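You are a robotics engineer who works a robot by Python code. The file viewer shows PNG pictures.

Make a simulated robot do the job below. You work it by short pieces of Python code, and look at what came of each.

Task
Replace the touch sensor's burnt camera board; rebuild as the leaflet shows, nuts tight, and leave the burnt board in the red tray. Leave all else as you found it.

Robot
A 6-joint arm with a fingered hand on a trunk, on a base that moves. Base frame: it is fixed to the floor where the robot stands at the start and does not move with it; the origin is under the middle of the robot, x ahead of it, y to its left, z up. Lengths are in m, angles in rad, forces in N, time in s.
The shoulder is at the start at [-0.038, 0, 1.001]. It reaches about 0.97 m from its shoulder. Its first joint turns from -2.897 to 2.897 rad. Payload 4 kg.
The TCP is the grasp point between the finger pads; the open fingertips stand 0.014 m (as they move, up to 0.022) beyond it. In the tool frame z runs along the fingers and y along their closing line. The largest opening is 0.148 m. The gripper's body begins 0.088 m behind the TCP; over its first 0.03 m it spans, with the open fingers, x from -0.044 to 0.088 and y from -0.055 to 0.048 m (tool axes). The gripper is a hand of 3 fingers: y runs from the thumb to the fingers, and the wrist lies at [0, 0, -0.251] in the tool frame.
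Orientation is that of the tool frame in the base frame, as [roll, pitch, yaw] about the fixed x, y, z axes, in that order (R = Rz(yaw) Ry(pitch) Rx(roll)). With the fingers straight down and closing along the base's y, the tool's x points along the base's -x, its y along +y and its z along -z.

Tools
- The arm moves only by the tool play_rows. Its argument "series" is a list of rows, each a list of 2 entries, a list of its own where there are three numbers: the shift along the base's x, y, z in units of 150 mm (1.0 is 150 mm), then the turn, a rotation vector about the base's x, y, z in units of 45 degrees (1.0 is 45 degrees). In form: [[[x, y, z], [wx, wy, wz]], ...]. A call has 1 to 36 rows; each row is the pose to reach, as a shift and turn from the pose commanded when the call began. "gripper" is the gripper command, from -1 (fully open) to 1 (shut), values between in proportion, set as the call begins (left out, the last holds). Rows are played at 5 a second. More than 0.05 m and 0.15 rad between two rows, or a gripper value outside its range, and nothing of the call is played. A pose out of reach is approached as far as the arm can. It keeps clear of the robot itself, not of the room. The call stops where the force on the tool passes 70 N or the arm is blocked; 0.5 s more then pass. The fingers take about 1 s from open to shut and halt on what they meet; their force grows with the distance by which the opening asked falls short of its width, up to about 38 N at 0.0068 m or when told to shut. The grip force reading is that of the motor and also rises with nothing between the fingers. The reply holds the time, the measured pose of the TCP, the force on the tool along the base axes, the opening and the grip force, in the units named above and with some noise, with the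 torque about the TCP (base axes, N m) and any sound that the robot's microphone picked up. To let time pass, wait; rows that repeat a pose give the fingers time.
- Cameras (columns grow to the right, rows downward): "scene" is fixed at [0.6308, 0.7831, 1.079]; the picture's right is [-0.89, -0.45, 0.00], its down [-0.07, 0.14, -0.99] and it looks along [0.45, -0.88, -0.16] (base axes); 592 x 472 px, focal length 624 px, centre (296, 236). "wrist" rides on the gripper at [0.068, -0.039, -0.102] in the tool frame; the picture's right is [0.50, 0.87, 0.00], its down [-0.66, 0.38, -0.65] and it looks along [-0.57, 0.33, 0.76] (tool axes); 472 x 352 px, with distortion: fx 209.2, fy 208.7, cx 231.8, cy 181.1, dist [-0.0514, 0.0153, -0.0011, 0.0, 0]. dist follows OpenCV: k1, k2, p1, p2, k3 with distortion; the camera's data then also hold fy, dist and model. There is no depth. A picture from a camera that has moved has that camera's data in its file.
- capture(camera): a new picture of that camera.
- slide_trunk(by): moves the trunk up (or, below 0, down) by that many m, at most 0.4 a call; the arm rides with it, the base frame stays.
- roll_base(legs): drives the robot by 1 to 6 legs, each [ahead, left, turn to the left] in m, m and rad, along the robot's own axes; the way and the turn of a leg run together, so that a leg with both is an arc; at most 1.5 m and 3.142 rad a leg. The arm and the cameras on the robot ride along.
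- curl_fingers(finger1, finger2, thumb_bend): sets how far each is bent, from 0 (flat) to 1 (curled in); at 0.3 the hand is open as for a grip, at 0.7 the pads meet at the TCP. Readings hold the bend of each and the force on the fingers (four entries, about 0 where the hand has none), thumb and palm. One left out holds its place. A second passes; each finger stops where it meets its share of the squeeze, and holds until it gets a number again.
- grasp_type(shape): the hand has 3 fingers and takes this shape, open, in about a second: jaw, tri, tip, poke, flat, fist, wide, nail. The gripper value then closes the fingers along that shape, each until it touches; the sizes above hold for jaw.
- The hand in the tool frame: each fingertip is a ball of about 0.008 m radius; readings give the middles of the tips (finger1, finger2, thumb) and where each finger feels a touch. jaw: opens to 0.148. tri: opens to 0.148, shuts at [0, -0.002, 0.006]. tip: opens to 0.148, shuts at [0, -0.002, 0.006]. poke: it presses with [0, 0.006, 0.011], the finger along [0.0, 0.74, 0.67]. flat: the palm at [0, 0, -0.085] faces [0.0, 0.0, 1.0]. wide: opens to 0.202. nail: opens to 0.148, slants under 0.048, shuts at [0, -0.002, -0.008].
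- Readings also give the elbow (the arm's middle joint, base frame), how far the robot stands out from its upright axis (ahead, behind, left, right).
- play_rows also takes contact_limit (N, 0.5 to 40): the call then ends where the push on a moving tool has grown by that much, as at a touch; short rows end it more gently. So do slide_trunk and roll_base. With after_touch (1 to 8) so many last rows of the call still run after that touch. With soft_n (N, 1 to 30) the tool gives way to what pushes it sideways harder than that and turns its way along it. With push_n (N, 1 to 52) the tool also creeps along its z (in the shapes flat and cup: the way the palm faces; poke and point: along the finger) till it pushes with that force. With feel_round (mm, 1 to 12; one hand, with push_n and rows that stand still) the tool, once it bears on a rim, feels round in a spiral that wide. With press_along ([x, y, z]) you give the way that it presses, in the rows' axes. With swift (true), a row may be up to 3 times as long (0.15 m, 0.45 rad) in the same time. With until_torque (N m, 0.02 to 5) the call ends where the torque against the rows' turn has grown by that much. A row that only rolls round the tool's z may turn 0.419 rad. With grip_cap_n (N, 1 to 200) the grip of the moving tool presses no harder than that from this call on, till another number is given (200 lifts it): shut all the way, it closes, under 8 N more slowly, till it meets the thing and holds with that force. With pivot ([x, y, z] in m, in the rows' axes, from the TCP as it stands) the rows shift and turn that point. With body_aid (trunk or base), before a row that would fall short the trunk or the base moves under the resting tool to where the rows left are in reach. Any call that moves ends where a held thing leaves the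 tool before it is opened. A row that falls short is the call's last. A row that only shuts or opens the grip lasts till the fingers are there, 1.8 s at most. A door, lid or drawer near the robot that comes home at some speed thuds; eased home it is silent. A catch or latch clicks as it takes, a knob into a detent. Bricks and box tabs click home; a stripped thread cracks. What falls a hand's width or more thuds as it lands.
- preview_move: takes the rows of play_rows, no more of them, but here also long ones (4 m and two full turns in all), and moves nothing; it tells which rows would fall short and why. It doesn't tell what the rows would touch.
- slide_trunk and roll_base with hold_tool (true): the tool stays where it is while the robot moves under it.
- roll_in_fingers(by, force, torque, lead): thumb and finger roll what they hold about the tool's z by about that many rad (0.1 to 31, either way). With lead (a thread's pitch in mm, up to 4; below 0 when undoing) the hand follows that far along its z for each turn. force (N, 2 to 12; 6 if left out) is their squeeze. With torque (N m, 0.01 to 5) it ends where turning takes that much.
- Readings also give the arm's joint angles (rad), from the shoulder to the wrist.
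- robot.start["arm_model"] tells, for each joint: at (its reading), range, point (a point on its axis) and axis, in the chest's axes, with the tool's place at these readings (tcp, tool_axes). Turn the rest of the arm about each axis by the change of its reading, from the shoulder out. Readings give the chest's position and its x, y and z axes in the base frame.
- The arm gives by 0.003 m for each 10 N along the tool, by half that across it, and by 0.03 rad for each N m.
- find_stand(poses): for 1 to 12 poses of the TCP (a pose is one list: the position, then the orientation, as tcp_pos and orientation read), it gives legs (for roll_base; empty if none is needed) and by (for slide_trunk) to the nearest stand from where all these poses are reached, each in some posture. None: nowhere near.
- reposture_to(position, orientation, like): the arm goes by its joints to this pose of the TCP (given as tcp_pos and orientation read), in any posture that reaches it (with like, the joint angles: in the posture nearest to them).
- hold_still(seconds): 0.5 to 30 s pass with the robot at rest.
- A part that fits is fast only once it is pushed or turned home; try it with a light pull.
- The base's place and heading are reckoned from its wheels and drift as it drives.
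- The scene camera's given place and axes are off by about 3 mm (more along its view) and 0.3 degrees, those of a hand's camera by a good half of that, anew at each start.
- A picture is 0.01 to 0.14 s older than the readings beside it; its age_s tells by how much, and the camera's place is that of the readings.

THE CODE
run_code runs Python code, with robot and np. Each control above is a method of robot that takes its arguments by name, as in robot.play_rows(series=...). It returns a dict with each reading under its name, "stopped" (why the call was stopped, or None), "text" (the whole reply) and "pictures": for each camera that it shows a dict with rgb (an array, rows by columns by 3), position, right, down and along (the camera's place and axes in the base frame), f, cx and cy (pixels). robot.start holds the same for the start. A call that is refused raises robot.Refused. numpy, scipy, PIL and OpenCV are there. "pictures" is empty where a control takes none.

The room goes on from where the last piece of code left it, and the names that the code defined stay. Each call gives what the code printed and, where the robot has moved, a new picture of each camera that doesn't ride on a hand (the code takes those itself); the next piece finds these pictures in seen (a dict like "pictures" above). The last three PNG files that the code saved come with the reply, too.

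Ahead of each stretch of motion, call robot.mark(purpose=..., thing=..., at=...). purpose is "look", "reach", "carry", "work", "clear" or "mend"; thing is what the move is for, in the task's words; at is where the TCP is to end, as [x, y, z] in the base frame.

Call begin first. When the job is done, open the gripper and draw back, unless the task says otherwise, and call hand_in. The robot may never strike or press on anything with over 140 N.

Request:
begin()

```text
The code runs in /workdir/runs/start0.
t: 0.0
tcp_pos: [0.3433, -0.0382, 0.9494]
orientation: [3.14, 0.001, -3.141]
contact_force: [0.3, -1.0, -0.4]
moment: [0.0, -0.04, -0.01]
gripper_width: 0.1478
gripper_force: 0.0
shape: jaw
bend: [0.3, 0.3, 0.3]
finger forces: [0.0, 0.1, 0.0, 0.0, 0.0, 0.1]
fingertips: [[0.0705, 0.0406, 0.0058], [-0.0708, 0.0407, 0.0057], [0.0002, -0.0815, 0.0059]]
joint angles: [0.115, -0.086, 0.0, 2.075, 0.028, 0.956, -1.7]
elbow: [0.0392, -0.0018, 1.3677]
trunk travel left (down, up): [-0.15, 0.167]
robot x, y, heading: [-0.0009, 0.0042, -0.002]
stands out: [0.426, 0.316, 0.329, 0.26]
chest position: [-0.0679, -0.0007, 1.0065]
chest axes: [[0.9806, 0.0, -0.196], [0.0, 1.0, 0.0], [0.196, 0.0, 0.9806]]
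at 0 s; pictures: scene
```

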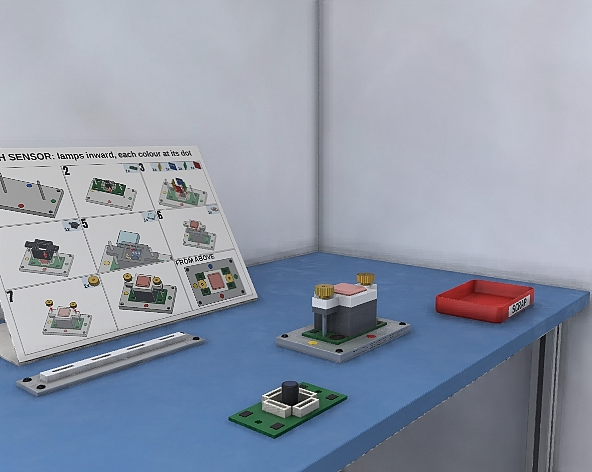

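```python
from PIL import Image
import cv2, json
print({k:(v if k!='pictures' else None) for k,v in robot.start.items()})
s=robot.capture(camera='scene'); w=robot.capture(camera='wrist')
print(s.keys())
S=s['pictures']['scene']; W=w['pictures']['wrist']
for P in (S,W): print({k:v for k,v in P.items() if k!='rgb'})
def crop(P,box,sc,name):
    im=Image.fromarray(P['rgb'] if isinstance(P,dict) else P).crop(box); im=im.resize((int(im.width*sc),int(im.height*sc)),Image.BICUBIC); im.save(name)
crop(S,(0,140,270,370),5,'a.png'); crop(S,(210,250,430,450),6,'b.png'); crop(W,(0,0,472,352),2.5,'c.png')
```

```text
{'stopped': None, 'text': 't: 0.0\ntcp_pos: [0.3433, -0.0382, 0.9494]\norientation: [3.14, 0.001, -3.141]\ncontact_force: [0.3, -1.0, -0.4]\nmoment: [0.0, -0.04, -0.01]\ngripper_width: 0.1478\ngripper_force: 0.0\nshape: jaw\nbend: [0.3, 0.3, 0.3]\nfinger forces: [0.0, 0.1, 0.0, 0.0, 0.0, 0.1]\nfingertips: [[0.0705, 0.0406, 0.0058], [-0.0708, 0.0407, 0.0057], [0.0002, -0.0815, 0.0059]]\njoint angles: [0.115, -0.086, 0.0, 2.075, 0.028, 0.956, -1.7]\nelbow: [0.0392, -0.0018, 1.3677]\ntrunk travel left (down, up): [-0.15, 0.167]\nrobot x, y, heading: [-0.0009, 0.0042, -0.002]\nstands out: [0.426, 0.316, 0.329, 0.26]\nchest position: [-0.0679, -0.0007, 1.0065]\nchest axes: [[0.9806, 0.0, -0.196], [0.0, 1.0, 0.0], [0.196, 0.0, 0.9806]]', 't': 0.0, 'tcp_pos': [0.3433, -0.0382, 0.9494], 'orientation': [3.14, 0.001, -3.141], 'contact_force': [0.3, -1.0, -0.4], 'moment': [0.0, -0.04, -0.01], 'gripper_width': 0.1478, 'gripper_force': 0.0, 'shape': 'jaw', 'bend': [0.3, 0.3, 0.3], 'finger forces': [0.0, 0.1, 0.0, 0.0, 0.0, 0.1], 'fingertips': [[0.0705, 0.0406, 0.0058], [-0.0708, 0.0407, 0.0057], [0.0002, -0.0815, 0.0059]], 'joint angles': [0.115, -0.086, 0.0, 2.075, 0.028, 0.956, -1.7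], 'elbow': [0.0392, -0.0018, 1.3677], 'trunk travel left (down, up)': [-0.15, 0.167], 'robot x, y, heading': [-0.0009, 0.0042, -0.002], 'stands out': [0.426, 0.316, 0.329, 0.26], 'chest position': [-0.0679, -0.0007, 1.0065], 'chest axes': [[0.9806, 0.0, -0.196], [0.0, 1.0, 0.0], [0.196, 0.0, 0.9806]], 'pictures': None, 'arm_model': {'at': [0.11589, -0.08639, 0.0, 2.07555, 0.02775, 0.95661, -1.70047], 'range': [[-2.86234, 2.86234], [-1.46608, 2.05949], [0.0, 0.0], [0.03491, 2.56563], [-2.86234, 2.86234], [-2.00713, 2.00713], [-3.00197, 3.00197]], 'point': [[0.03, 0.0, -0.1675], [0.03, 0.0, 0.0], [0.0204, 0.0011, 0.1119], [0.0355, -0.0006, 0.3763], [0.1513, -0.0141, 0.3661], [0.3646, -0.0389, 0.2706], [0.3783, -0.0389, 0.202]], 'axis': [[0.0, 0.0, -1.0], [0.1156, 0.9933, 0.0], [0.0, 0.0, 0.0], [0.1156, 0.9933, 0.0], [0.9076, -0.1056, -0.4063], [0.1267, 0.9916, 0.0253], [0.196, 0.0, -0.9806]], 'slides': [False, False, False, False, False, False, False], 'tcp': [0.4137, -0.0389, 0.0248], 'tool_axes': [[-0.9806, -0.0001, -0.196], [-0.0001, 1.0, 0.0], [0.196, 0.0, -0.9806]]}}
dict_keys(['stopped', 'text', 'taken', 'pictures'])
{'position': array([0.6308, 0.7831, 1.079 ]), 'right': array([-0.8918, -0.4525,  0.    ]), 'down': array([-0.0707,  0.1392, -0.9877]), 'along': array([ 0.447 , -0.8808, -0.1561]), 'f': 623.7, 'cx': 296.0, 'cy': 236.0, 'age_s': 0.065}
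{'position': array([ 0.2775, -0.0786,  1.0517]), 'right': array([-5.005e-01,  8.657e-01, -5.000e-04]), 'down': array([0.6542, 0.3787, 0.6546]), 'along': array([ 0.5669,  0.3272, -0.7559]), 'f': 209.2, 'cx': 231.8, 'cy': 181.1, 'fy': 208.7, 'dist': array([-0.0514,  0.0153, -0.0011,  0.    ,  0.    ]), 'model': 'radial', 'age_s': 0.028}
at 0 s; pictures: a.png, b.png, c.png
```

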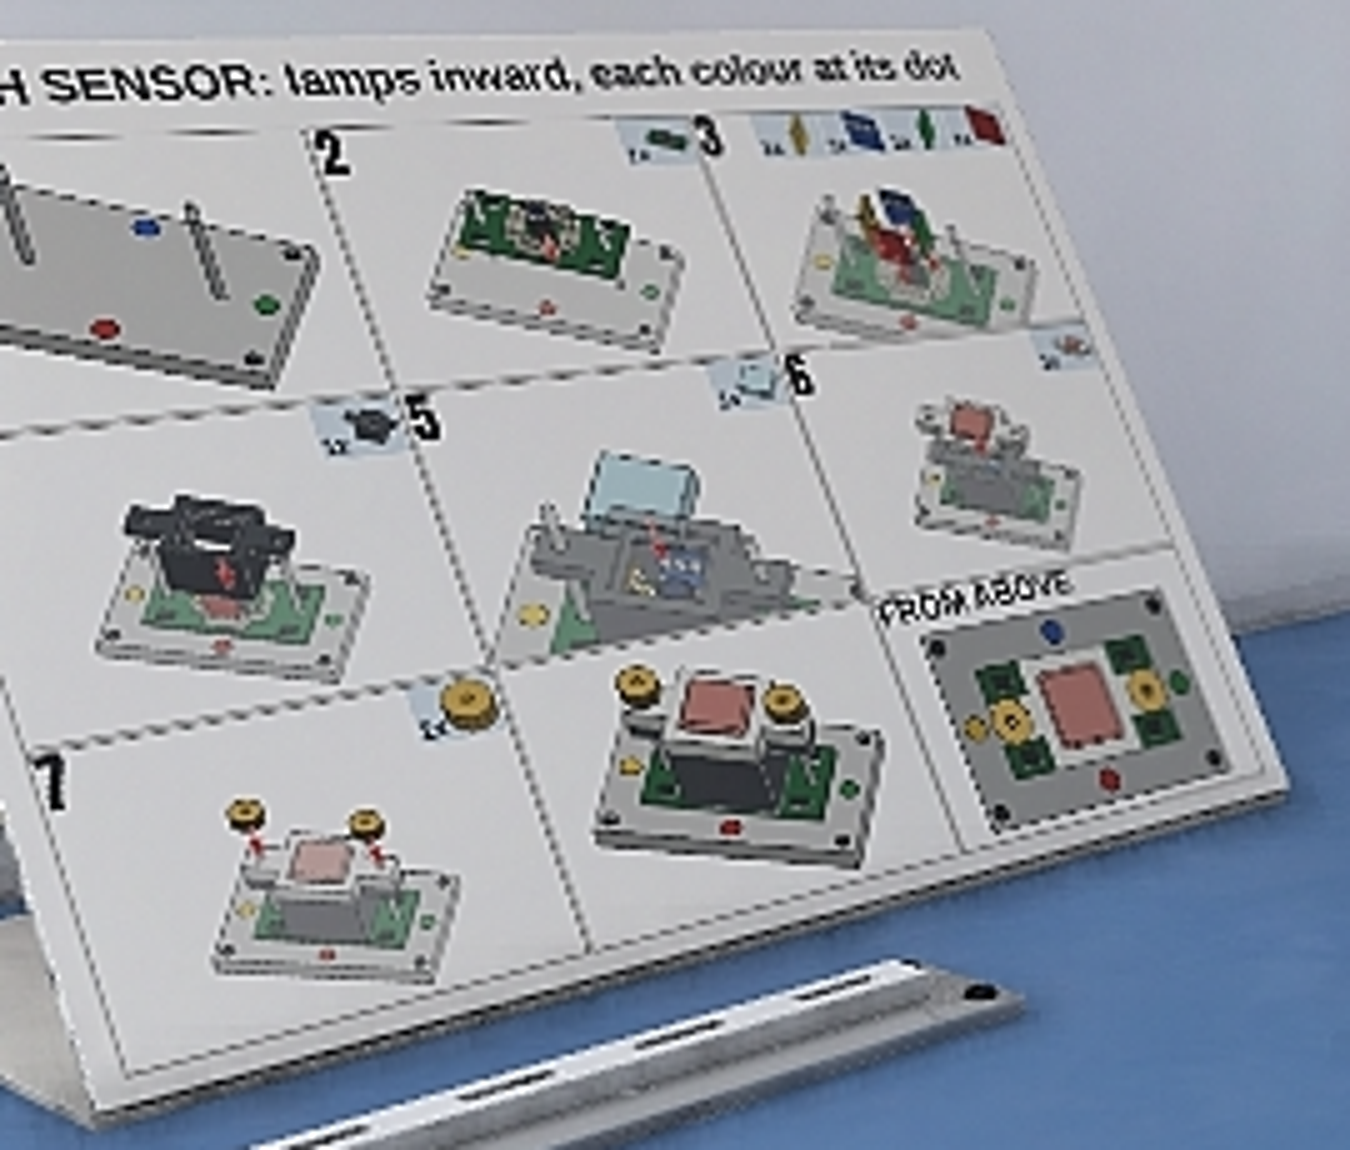

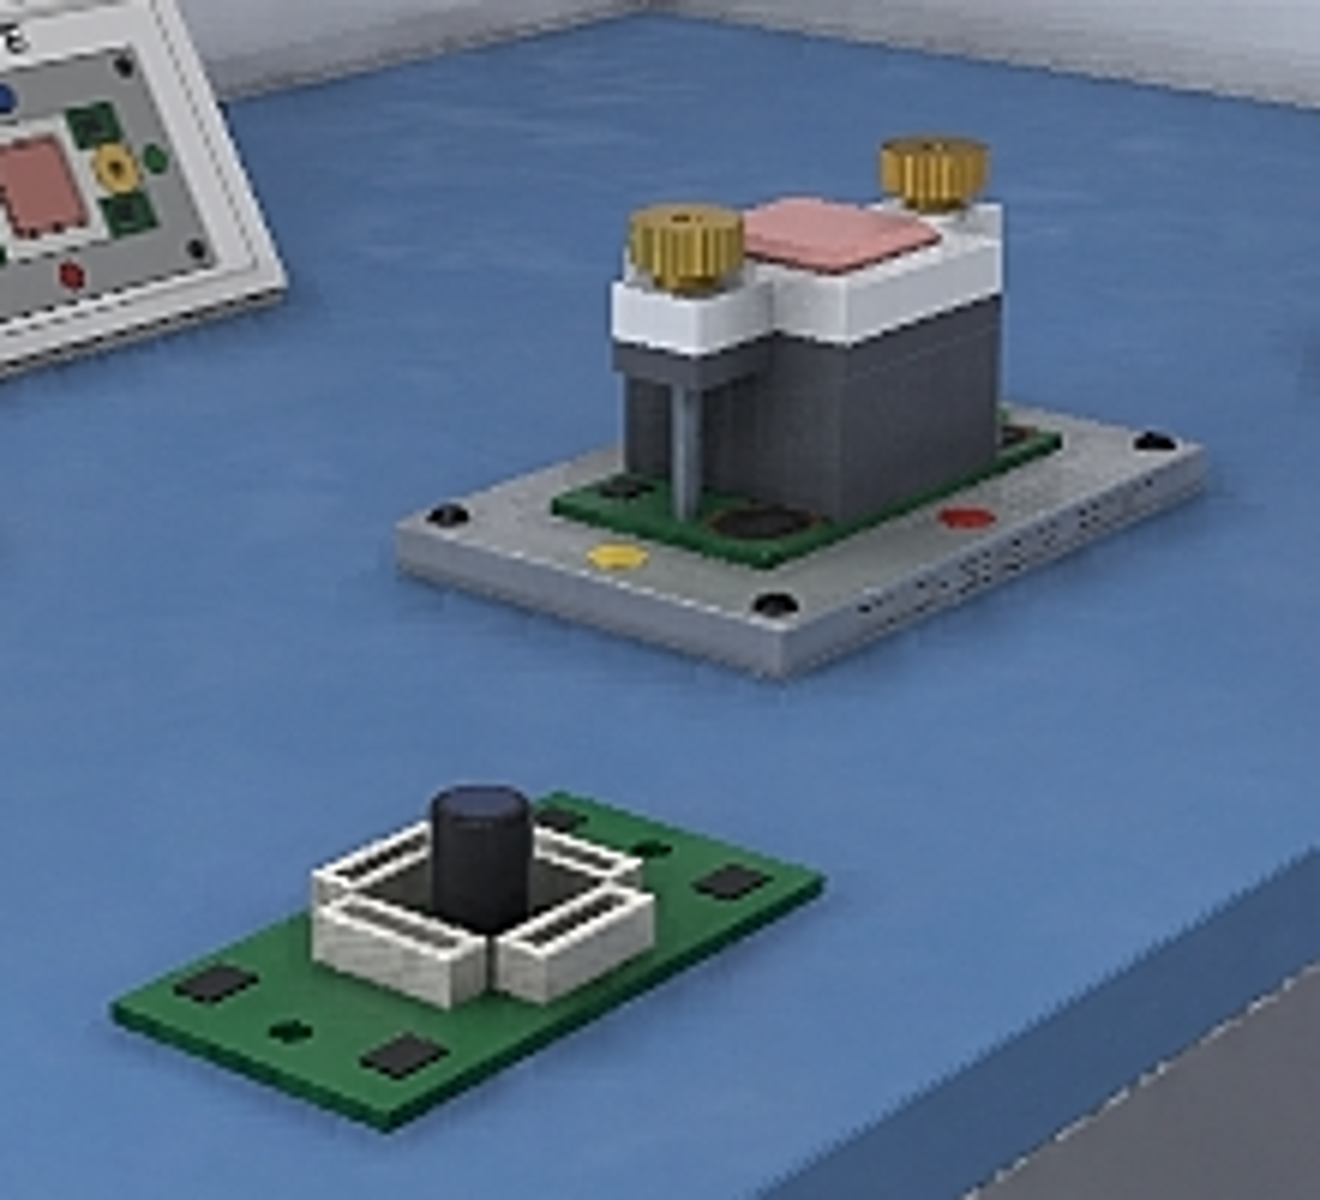

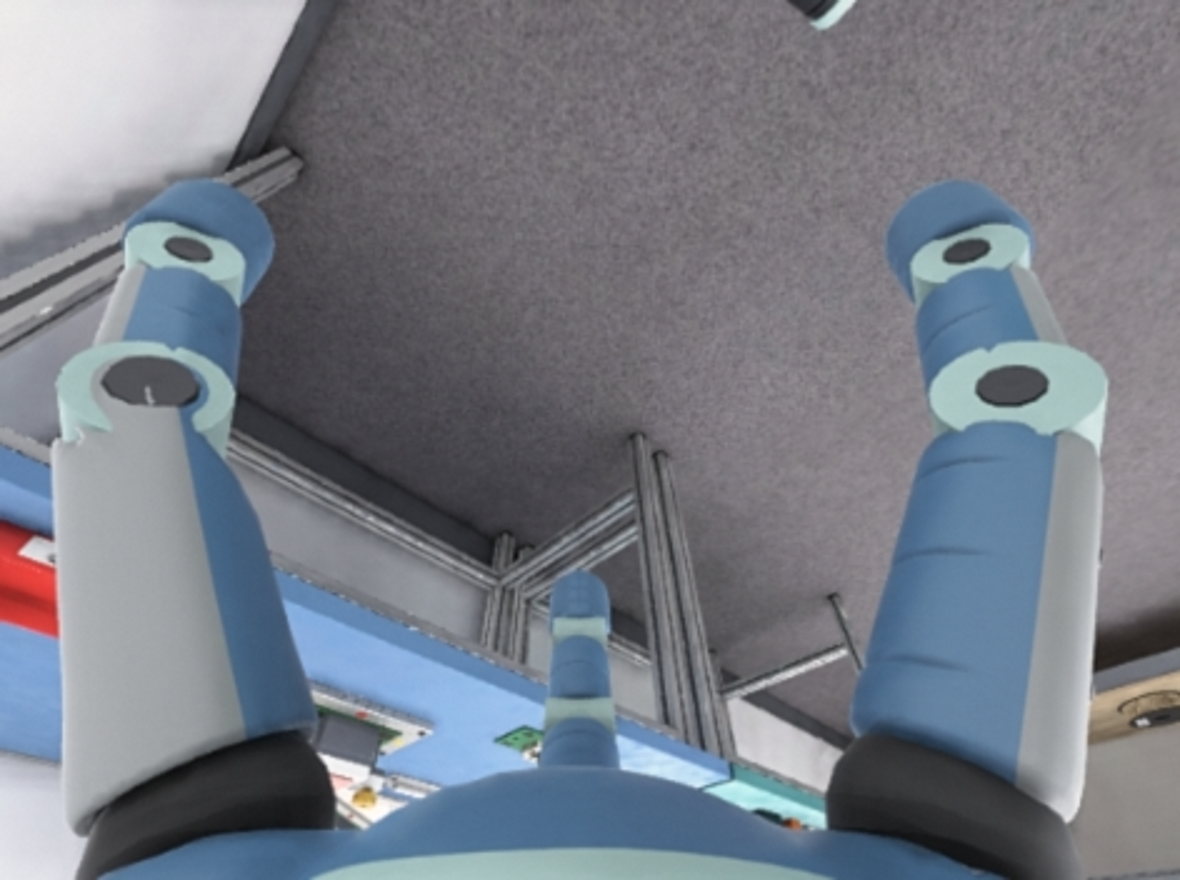

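```python
from scipy.spatial.transform import Rotation as Rot
from scipy.optimize import least_squares
np.set_printoptions(precision=4,suppress=True,linewidth=160)
def cap(cam,n=1):
    Ps=[robot.capture(camera=cam)['pictures'][cam] for _ in range(n)]
    P=dict(Ps[-1]); P['rgb']=np.clip(np.mean([p['rgb'].astype(float) for p in Ps],0)+.5,0,255).astype(np.uint8)
    for k in ('position','right','down','along'): P[k]=np.mean([p[k] for p in Ps],0)
    return P
def KD(P):
    K=np.array([[P['f'],0,P['cx']],[0,P.get('fy',P['f']),P['cy']],[0,0,1.]]); D=np.array(P.get('dist',np.zeros(5)),float); return K,D
def RM(P): return np.array([P['right'],P['down'],P['along']])
def ray(P,u,v):
    K,D=KD(P); x=cv2.undistortPointsIter(np.array([[[u,v]]],float),K,D,None,None,(3,50,1e-9))[0,0]
    d=RM(P).T@np.array([x[0],x[1],1]); return d/np.linalg.norm(d)
def proj(P,X):
    X=np.atleast_2d(np.array(X,float)); K,D=KD(P); c=(X-P['position'])@RM(P).T
    return cv2.projectPoints(c,np.zeros(3),np.zeros(3),K,D)[0][:,0]
def onz(P,u,v,z):
    d=ray(P,u,v); return P['position']+d*(z-P['position'][2])/d[2]
def tri(obs):
    A=np.zeros((3,3));b=np.zeros(3)
    for P,u,v in obs:
        d=ray(P,u,v);M=np.eye(3)-np.outer(d,d);A+=M;b+=M@P['position']
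    X=np.linalg.solve(A,b); return X,[proj(P,X)[0]-[u,v] for P,u,v in obs]
def view(P,box,sc,name,pts=None,step=10,lines=None):
    from PIL import ImageDraw
    rgb=P['rgb'] if isinstance(P,dict) else P
    im=Image.fromarray(rgb).crop(box); im=im.resize((int(im.width*sc),int(im.height*sc)),Image.BICUBIC)
    d=ImageDraw.Draw(im)
    f=lambda u,v:((u+.5-box[0])*sc,(v+.5-box[1])*sc)
    if step:
        for u in range((box[0]//step+1)*step,box[2],step):
            x,_=f(u,0); d.line([x,0,x,8],fill='yellow'); d.text((x-8,9),str(u),fill='yellow')
        for v in range((box[1]//step+1)*step,box[3],step):
            _,y=f(0,v); d.line([0,y,8,y],fill='yellow'); d.text((10,y-5),str(v),fill='yellow')
    if pts is not None:
        for u,v in pts:
            x,y=f(u,v); d.line([x-5,y,x+5,y],fill='magenta'); d.line([x,y-5,x,y+5],fill='magenta')
    if lines is not None:
        for L in lines: d.line([f(*p) for p in L],fill='magenta')
    im.save(name)
S0=cap('scene',8); W0=cap('wrist',4)
view(S0,(265,260,420,370),8,'a.png'); view(W0,(110,260,240,345),10,'b.png'); view(S0,(0,300,230,410),6,'c.png')
```

```text
at 0 s; pictures: a.png, b.png, c.png
```

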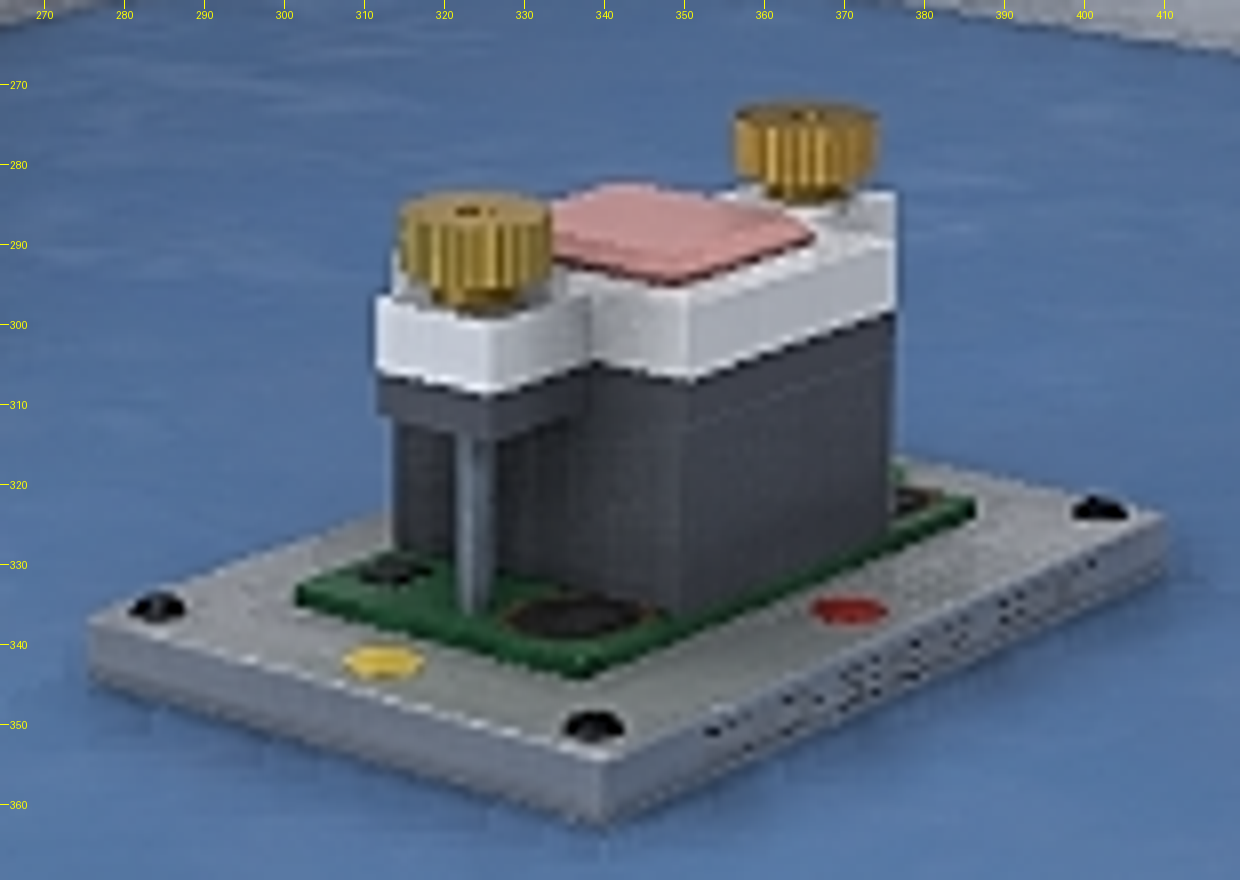

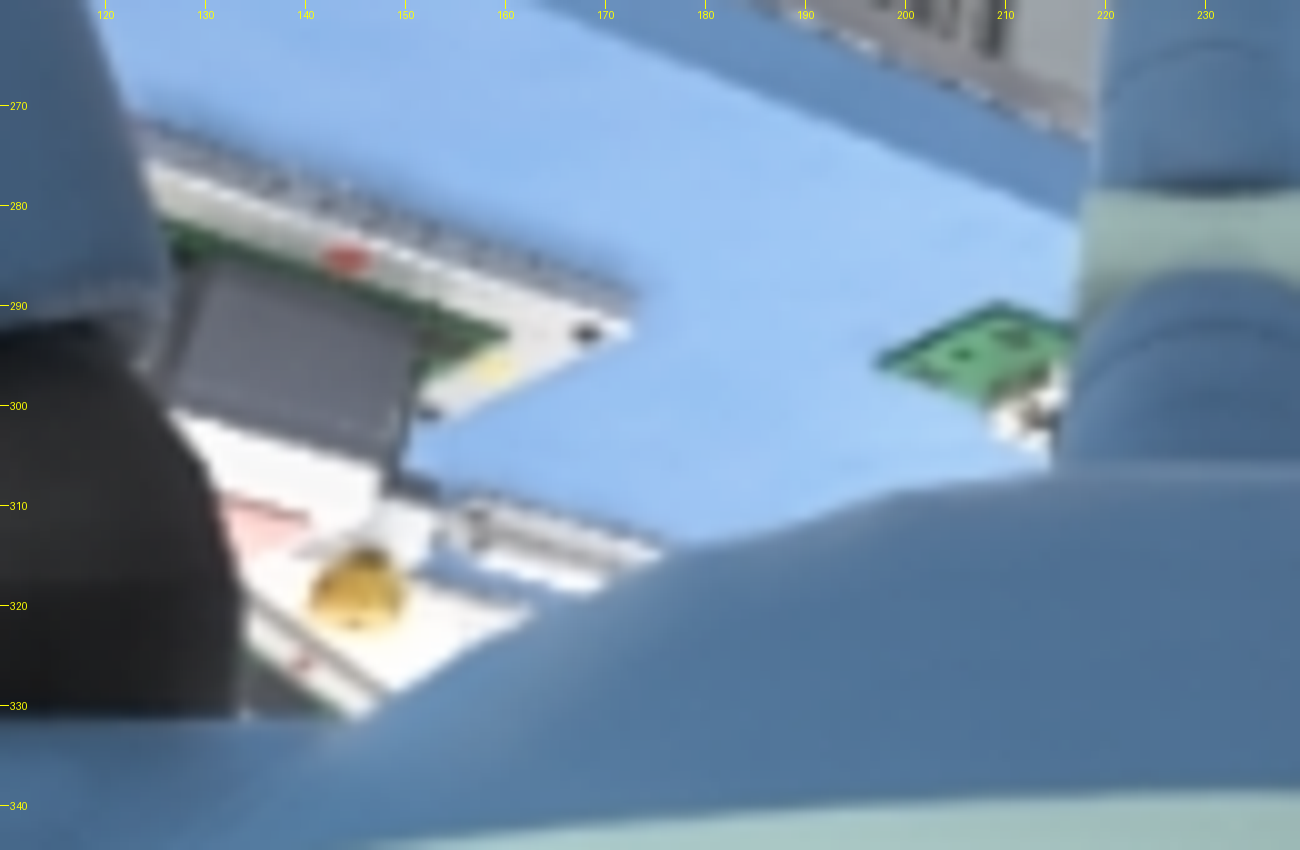

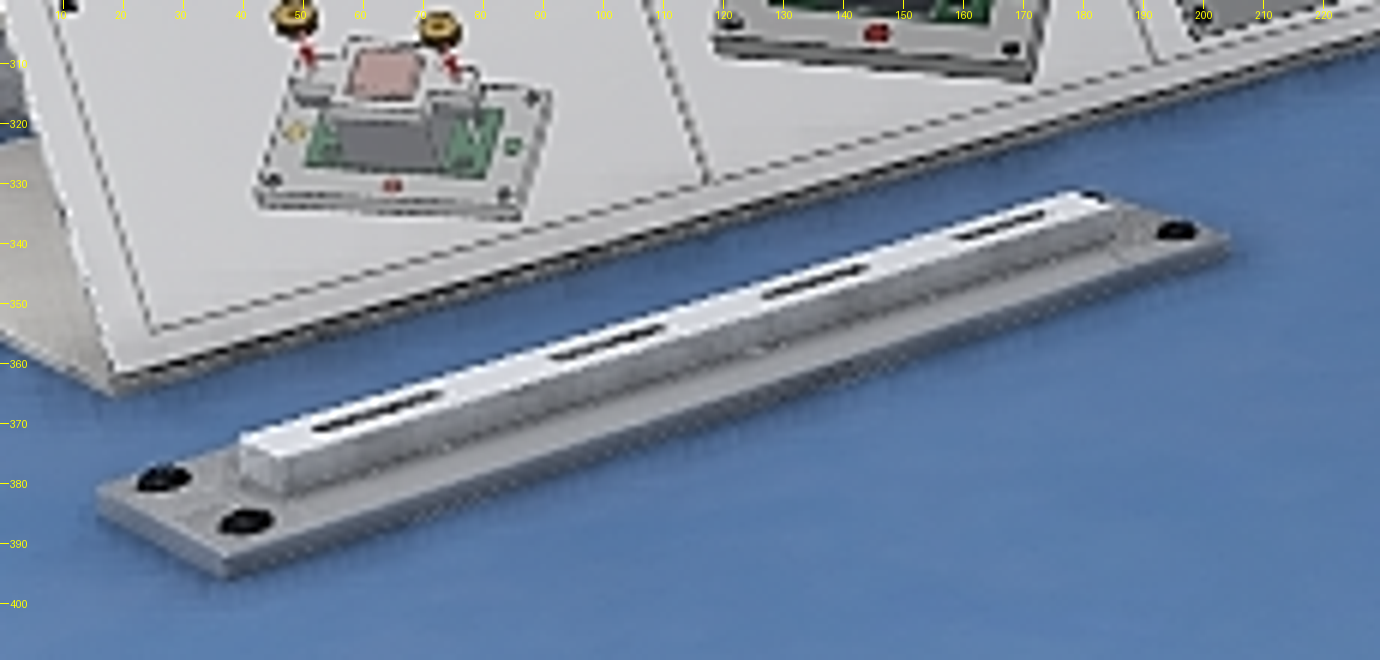

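```python
for n,a,b in [('red',(370.5,335.7),(144.2,285.4)),('screw',(338.7,350.2),(168.2,292.9)),('yel',(312.3,342.2),(158.3,296.3)),('screw2',(284.2,335.4),(152.3,300.8)),('nut',(323.7,285.9),(145,322)),('brdcorner',(347.2,396.5),(209.3,290.3))]:
    print(n,*tri([(S0,*a),(W0,*b)]))
view(S0,(220,370,355,445),9,'a.png'); view(S0,(420,265,592,335),7,'b.png')
```

```text
red [0.9109 0.0069 0.8122] [array([-0.0843, -0.2089]), array([ 0.0328, -0.1061])]
screw [0.9262 0.0812 0.8124] [array([-0.076 , -0.1745]), array([ 0.0162, -0.075 ])]
yel [0.9713 0.0646 0.8112] [array([-0.0982, -0.2727]), array([ 0.0381, -0.1217])]
screw2 [1.0165 0.0588 0.8121] [array([-0.0844, -0.2265]), array([ 0.027 , -0.1006])]
nut [0.9645 0.0443 0.8843] [array([-0.1153, -0.4566]), array([ 0.0876, -0.2481])]
brdcorner [0.871  0.1872 0.8019] [array([-0.0425, -0.0579]), array([-0.0076, -0.0135])]
at 0 s; pictures: a.png, b.png
```

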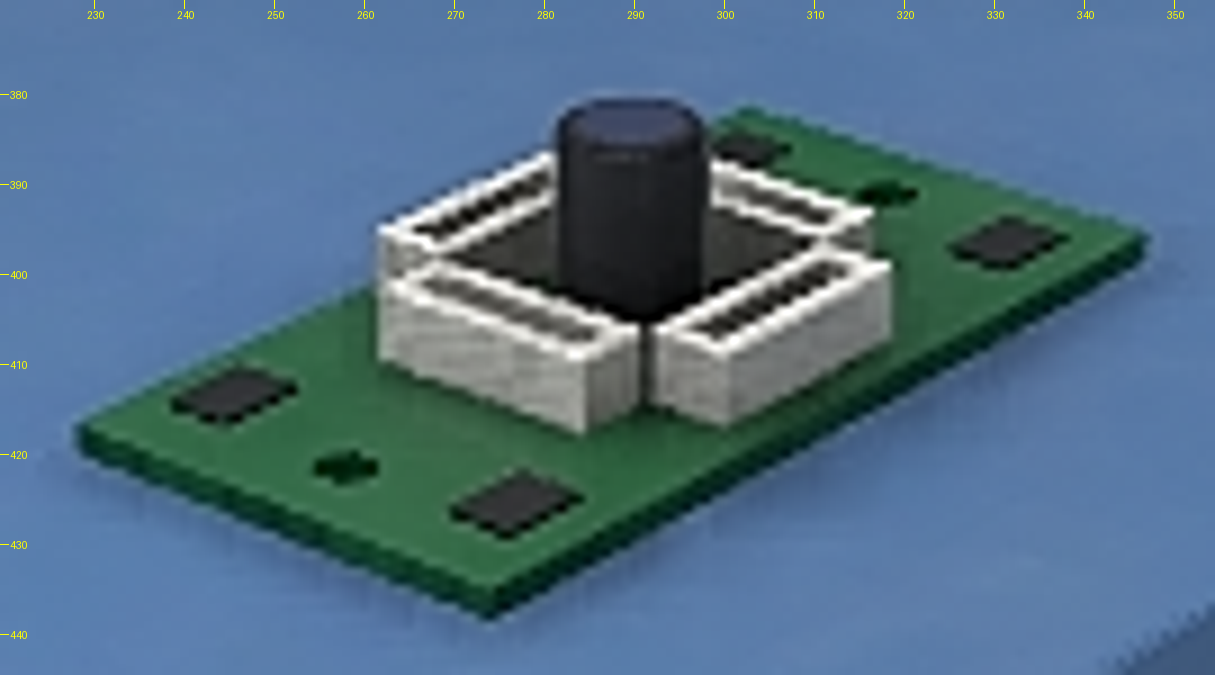

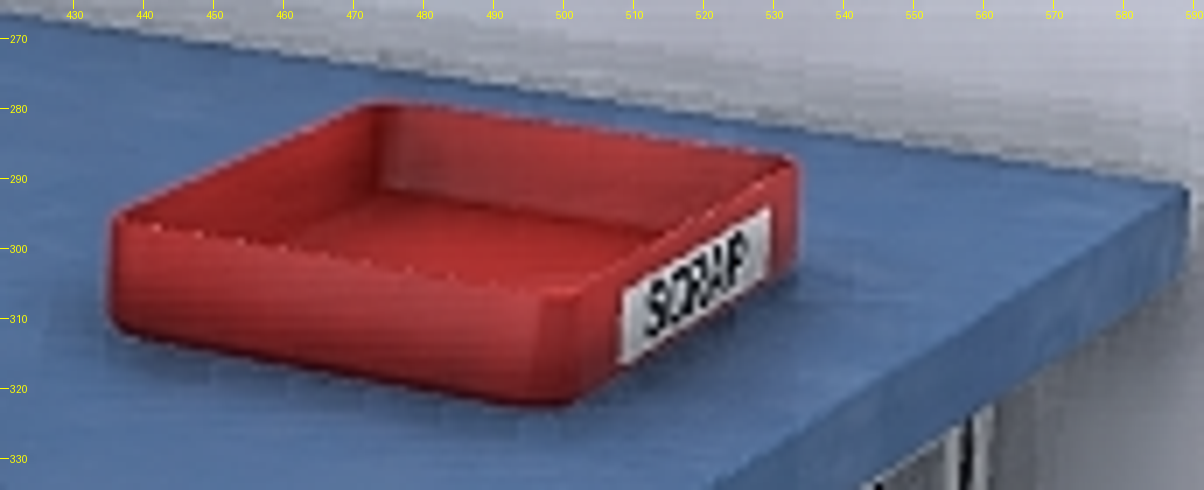

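```python
def show(n,pts,z):
    X=np.array([onz(S0,u,v,z) for u,v in pts]); print(n); print(X); 
    print(' d',np.linalg.norm(np.diff(X,axis=0),axis=1),'ang',np.degrees(np.arctan2(np.diff(X,axis=0)[:,1],np.diff(X,axis=0)[:,0]))); return X
show('table edge',[(307,471),(521,334),(589,291.5),(319,252.5),(246,266)],.8)
show('plate',[(275.5,337),(340,353.8),(410.3,323.7)],.812)
show('oldboard',[(301.5,332.8),(337.3,341.6),(386.3,321.8)],.815)
show('newboard',[(228,417),(273.8,435),(347.2,395.5),(302.5,381.3)],.803)
show('holes',[(257.8,421.3),(317.9,391.1)],.803)
show('tray',[(435,311),(499,323),(533.5,302)],.8)
show('rack',[(15.6,381),(37.2,392.8),(204.3,339)],.805)
show('slots',[(62.2,368),(100.7,356.5),(135.2,346.3),(166,336.9)],.815)
show('leaflet',[(17.5,365),(257.5,300)],.8)
show('nuts',[(323.7,285.9),(365,273.7)],.884)
# vertical extents
def hz(P,X,u,v):
    d=ray(P,u,v); t=np.dot(X[:2]-P['position'][:2],d[:2])/np.dot(d[:2],d[:2]); return P['position'][2]+t*d[2]
X=onz(S0,349.8,336.5,.815); print('housing corner',X,[hz(S0,X,350.3,v) for v in (307,295.5)])
X=onz(S0,323.7,335.8,.815); print('stud',X,[hz(S0,X,323.7,v) for v in (285.9,)])
print(onz(S0,375.7,325.8,.815),onz(S0,313.7,328,.815))
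X=onz(S0,339.8,363,.8); print('plate corner',X,hz(S0,X,340,353.8))
X=onz(S0,284.5,417.8,.803); print('socket corner',X,hz(S0,X,284.5,409.5))
X=onz(S0,273.8,438.5,.8); print('board corner',X,hz(S0,X,273.8,435))
X=(onz(S0,257.8,421.3,.803)+onz(S0,317.9,391.1,.803))/2; print('lens',X,hz(S0,X,289.7,383), 16.5/623.7*np.dot(X-S0['position'],S0['along']))
```

```text
table edge
[[ 0.8445  0.3414  0.8   ]
 [ 0.7331 -0.133   0.8   ]
 [ 0.6557 -0.453   0.8   ]
 [ 1.262  -0.5853  0.8   ]
 [ 1.3366 -0.365   0.8   ]]
 d [0.4873 0.3292 0.6206 0.2327] ang [-103.2126 -103.6062  -12.3146   71.2852]
plate
[[ 1.0235  0.0706  0.812 ]
 [ 0.9197  0.0924  0.812 ]
 [ 0.8785 -0.0715  0.812 ]]
 d [0.1061 0.169 ] ang [ 168.1545 -104.118 ]
oldboard
[[ 0.9961  0.0466  0.815 ]
 [ 0.9378  0.0587  0.815 ]
 [ 0.9094 -0.0552  0.815 ]]
 d [0.0596 0.1174] ang [ 168.2465 -103.9745]
newboard
[[0.9573 0.2899 0.803 ]
 [0.898  0.3027 0.803 ]
 [0.871  0.1872 0.803 ]
 [0.9318 0.1734 0.803 ]]
 d [0.0606 0.1186 0.0624] ang [ 167.8914 -103.1436  -12.7714]
holes
[[0.9259 0.2847 0.803 ]
 [0.9043 0.1908 0.803 ]]
 d [0.0964] ang [-102.9285]
tray
[[ 0.8741 -0.1963  0.8   ]
 [ 0.7702 -0.1745  0.8   ]
 [ 0.7378 -0.3285  0.8   ]]
 d [0.1062 0.1574] ang [ 168.1546 -101.9046]
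rack
[[1.2215 0.3249 0.805 ]
 [1.1723 0.3373 0.805 ]
 [1.117  0.1039 0.805 ]]
 d [0.0506 0.2398] ang [ 165.9012 -103.3354]
slots
[[1.1849 0.2902 0.815 ]
 [1.1731 0.2411 0.815 ]
 [1.1611 0.1929 0.815 ]
 [1.1502 0.1446 0.815 ]]
 d [0.0505 0.0497 0.0495] ang [-103.5327 -103.928  -102.7604]
leaflet
[[ 1.2738  0.2799  0.8   ]
 [ 1.167  -0.1257  0.8   ]]
 d [0.4194] ang [-104.7532]
nuts
[[ 0.964   0.0452  0.884 ]
 [ 0.9417 -0.0504  0.884 ]]
 d [0.0982] ang [-103.1201]
housing corner [0.9312 0.0316 0.815 ] [np.float64(0.8558363749192981), np.float64(0.8715814989419557)]
stud [0.9637 0.0447 0.815 ] [np.float64(0.8839340719748905)]
[ 0.9165 -0.0298  0.815 ] [0.9906 0.0193 0.815 ]
plate corner [0.9198 0.0925 0.8   ] 0.812025318138851
socket corner [0.9061 0.266  0.803 ] 0.8117596333266952
board corner [0.8975 0.3036 0.8   ] 0.8035006307050345
lens [0.9151 0.2378 0.803 ] 0.8275129770130442 0.01720866066420936
at 0 s; pictures: none, as the robot has not moved
```

```python
TH=np.radians(-13.2); E1=np.array([np.cos(TH),np.sin(TH),0]); E2=np.array([-np.sin(TH),np.cos(TH),0]); EZ=np.array([0,0,1.])
def ab(X): X=np.array(X); return np.array([X@E1,X@E2,X[2]])
def xy(a,b,z): return a*E1+b*E2+z*EZ
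for n,u,v in [('leg',256,174),('leg2',265,182),('backleg',202,214),('rightleg',117,60),('foot',333,238),('thing',331,9)]:
    X=onz(W0,u,v,0); print(n,X,ab(X))
print('thing',[onz(W0,331,9,z) for z in (0.05,.1,.2,.4,.6)])
def pose(a,b,z,psi=0): return list(xy(a,b,z))+[np.pi,0,np.pi+TH+psi]
ps=[pose(.9285,.2146,.83),pose(.9285,.2146,.97),pose(.837,.44,.82),pose(.845,-.071,.82),pose(.845,-.071,.95),pose(1.03,.1,.82)]
r=robot.find_stand(poses=ps); print(r['text'])
r=robot.find_stand(poses=ps+[pose(1.087,.55,.83),pose(1.087,.55,.9),pose(1.087,.40,.83)]); print(r['text'])
```

```text
leg [0.9352 0.4816 0.    ] [0.8005 0.6824 0.    ]
leg2 [0.962  0.5727 0.    ] [0.8058 0.7773 0.    ]
backleg [1.4735 0.3461 0.    ] [1.3555 0.6734 0.    ]
rightleg [ 0.6996 -0.4332  0.    ] [ 0.78  -0.262  0.   ]
foot [1.1969 1.4908 0.    ] [0.8249 1.7248 0.    ]
thing [0.0885 0.265  0.    ] [0.0257 0.2782 0.    ]
thing [array([0.0975, 0.2486, 0.05  ]), array([0.1065, 0.2323, 0.1   ]), array([0.1244, 0.1996, 0.2   ]), array([0.1604, 0.1343, 0.4   ]), array([0.1963, 0.069 , 0.6   ])]
legs: [[0.525, 0.0, 0.0]]
by: 0.0
legs: [[0.675, 0.15, 0.0]]
by: 0.0
at 0 s; pictures: scene
```

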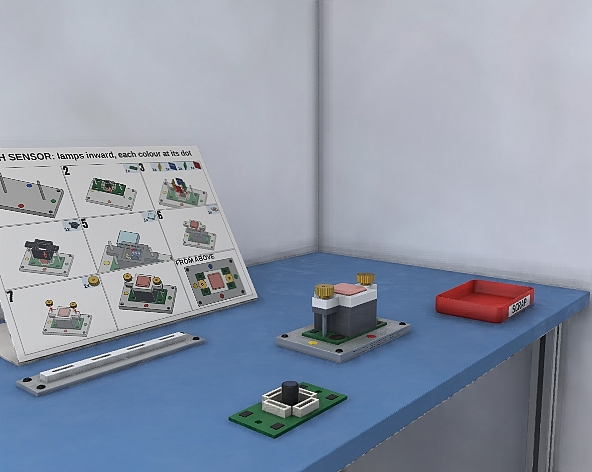

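```python
p0=np.array(robot.start['tcp_pos'])
for z in (.82,.97):
    rows=[[list((np.array([x,0,z])-p0)/.15),[0,0,0]] for x in (.4,.45,.5,.55,.6,.63,.66,.69)]
    print(z,robot.preview_move(series=rows)['text'])
for p in ps: print(np.round(p,3),robot.find_stand(poses=[p])['text'].replace('\n',' '))
crop(W0,(290,0,380,50),8,'a.png')
```

```text
0.82 would fall short: row 8 (row 8: the arm is stretched; short by 0.008 m and 0.0 rad; the last pose is in reach with the trunk moved by 0.1 m; with body_aid the robot looks for a place from which the rows are in reach)
fingertips at the last pose, as now bent (base frame): [[0.619, 0.04, 0.814], [0.761, 0.04, 0.814], [0.69, -0.083, 0.814]]
0.97 would fall short: row 7, 8 (row 7: the arm is stretched; short by 0.008 m and 0.0 rad; the last pose is in reach with the trunk moved by 0.15 m; with body_aid the robot looks for a place from which the rows are in reach)
fingertips at the last pose, as now bent (base frame): [[0.619, 0.04, 0.964], [0.761, 0.04, 0.964], [0.69, -0.083, 0.964]]
[ 0.953 -0.003  0.83   3.142  0.     2.911] legs: [[0.45, 0.0, 0.0]] by: 0.0
[ 0.953 -0.003  0.97   3.142  0.     2.911] legs: [[0.45, 0.0, 0.0]] by: 0.0
[0.915 0.237 0.82  3.142 0.    2.911] legs: [[0.45, 0.0, 0.0]] by: 0.0
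[ 0.806 -0.262  0.82   3.142  0.     2.911] legs: [[0.3, -0.075, 0.0]] by: 0.0
[ 0.806 -0.262  0.95   3.142  0.     2.911] legs: [[0.3, -0.075, 0.0]] by: 0.1
[ 1.026 -0.138  0.82   3.142  0.     2.911] legs: [[0.525, 0.0, 0.0]] by: 0.0
at 0 s; pictures: scene, a.png
```

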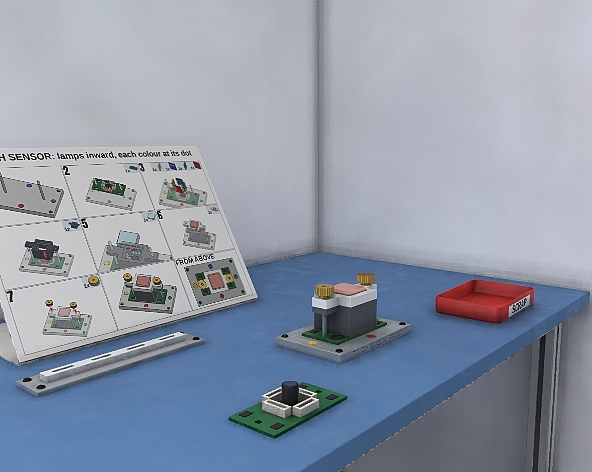

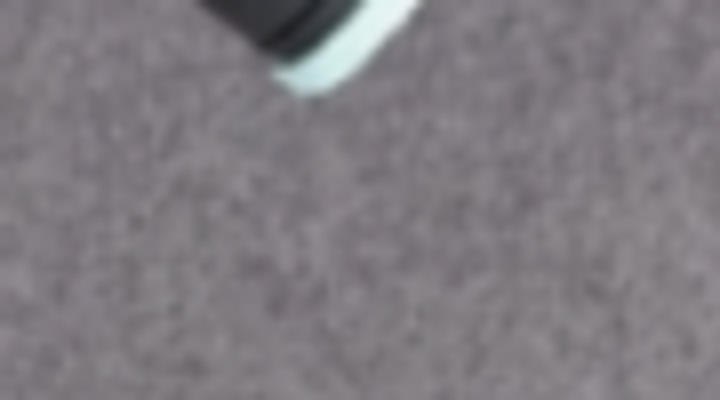

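```python
robot.mark(purpose='reach',thing="touch sensor's nuts",at=[0.873,0.062,0.949])
r=robot.roll_base(legs=[[0.53,0.10,0.0]]); print(r['text'])
W1=cap('wrist',4); S1=cap('scene',4)
view(W1,(0,0,472,352),2.8,'a.png',step=20)
```

```text
t: 3.4
tcp_pos: [0.8939, 0.0539, 0.9496]
orientation: [-3.142, -0.001, 3.131]
contact_force: [0.6, -0.2, 0.4]
moment: [0.01, 0.02, 0.01]
gripper_width: 0.1478
gripper_force: 0.1
shape: jaw
bend: [0.3, 0.3, 0.3]
finger forces: [0.0, 0.0, 0.0, 0.0, 0.0, 0.0]
fingertips: [[0.0705, 0.0406, 0.0058], [-0.0708, 0.0407, 0.0057], [0.0002, -0.0815, 0.0059]]
joint angles: [0.115, -0.087, 0.0, 2.075, 0.028, 0.956, -1.7]
elbow: [0.5921, 0.0965, 1.3669]
trunk travel left (down, up): [-0.15, 0.167]
robot x, y, heading: [0.5478, 0.0948, -0.005]
stands out: [0.426, 0.316, 0.33, 0.26]
chest position: [0.483, 0.0976, 1.0068]
chest axes: [[0.9805, -0.0104, -0.1963], [0.0106, 0.9999, -0.0001], [0.1963, -0.002, 0.9805]]
at 3 s; pictures: scene, a.png
```

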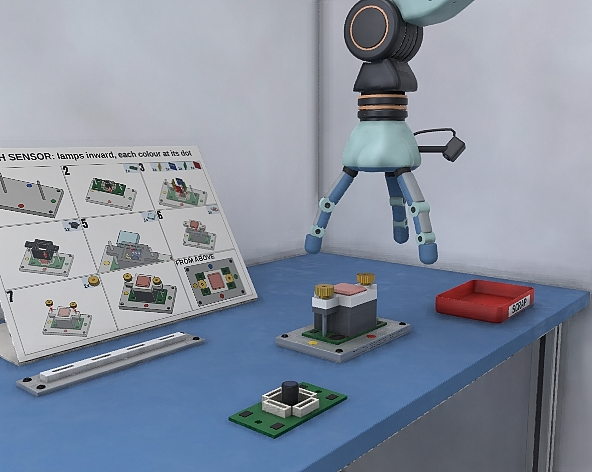

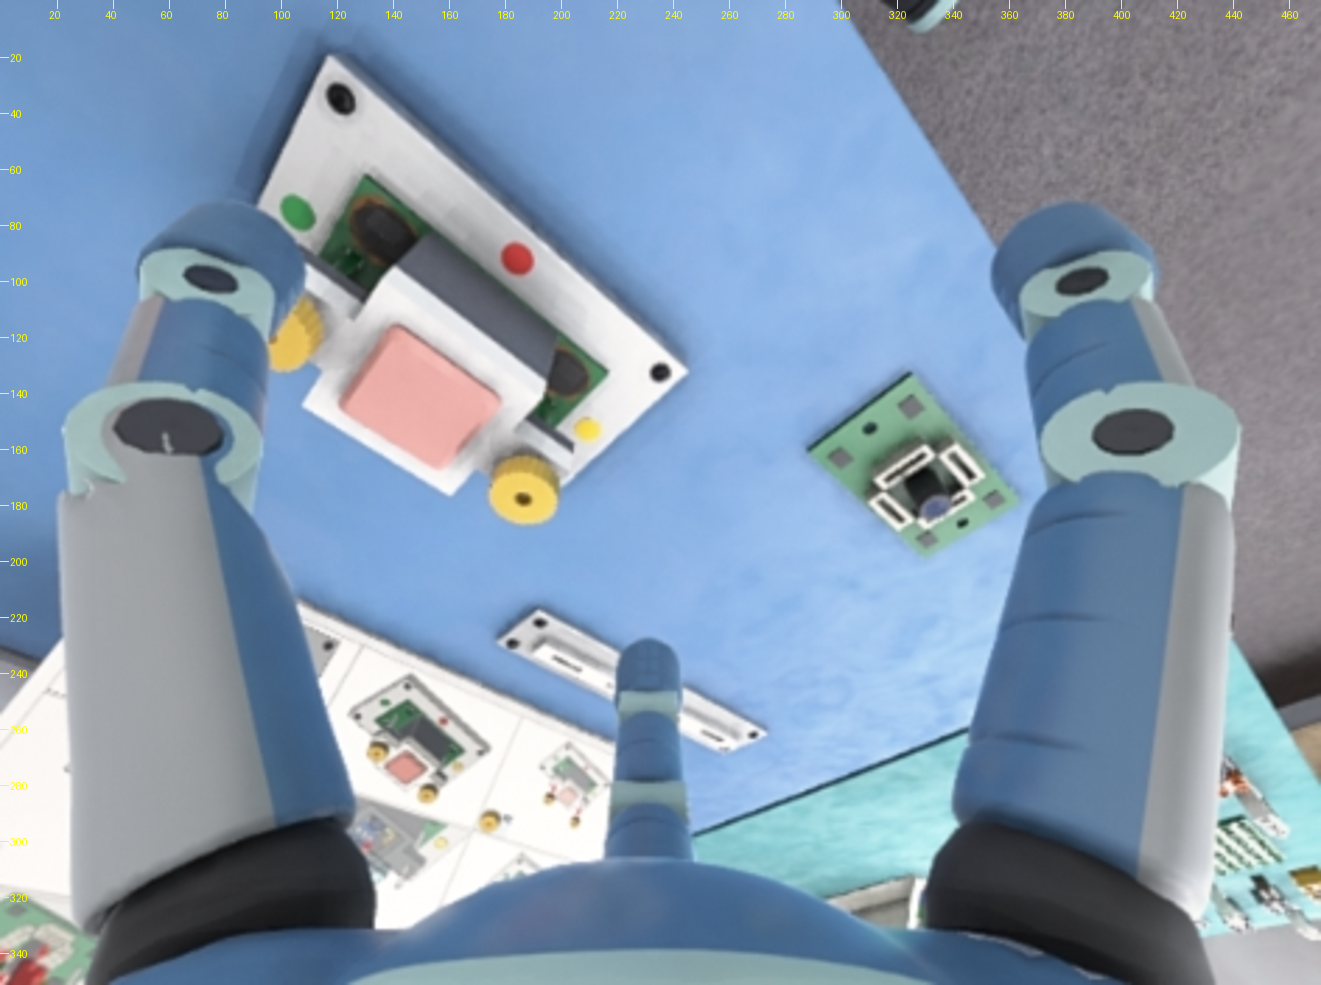

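```python
r1=r
view(W1,(80,10,255,195),6.5,'a.png'); view(W1,(280,125,370,205),12,'b.png'); view(S1,(295,110,475,275),7,'c.png')
print({k:v for k,v in W1.items() if k!='rgb'})
```

```text
{'position': array([0.8269, 0.015 , 1.0517]), 'right': array([-0.4908,  0.8713,  0.0005]), 'down': array([0.6596, 0.3711, 0.6535]), 'along': array([ 0.5692,  0.3211, -0.7569]), 'f': 209.2, 'cx': 231.8, 'cy': 181.1, 'fy': 208.7, 'dist': array([-0.0514,  0.0153, -0.0011,  0.    ,  0.    ]), 'model': 'radial', 'age_s': 0.045}
at 3 s; pictures: a.png, b.png, c.png
```

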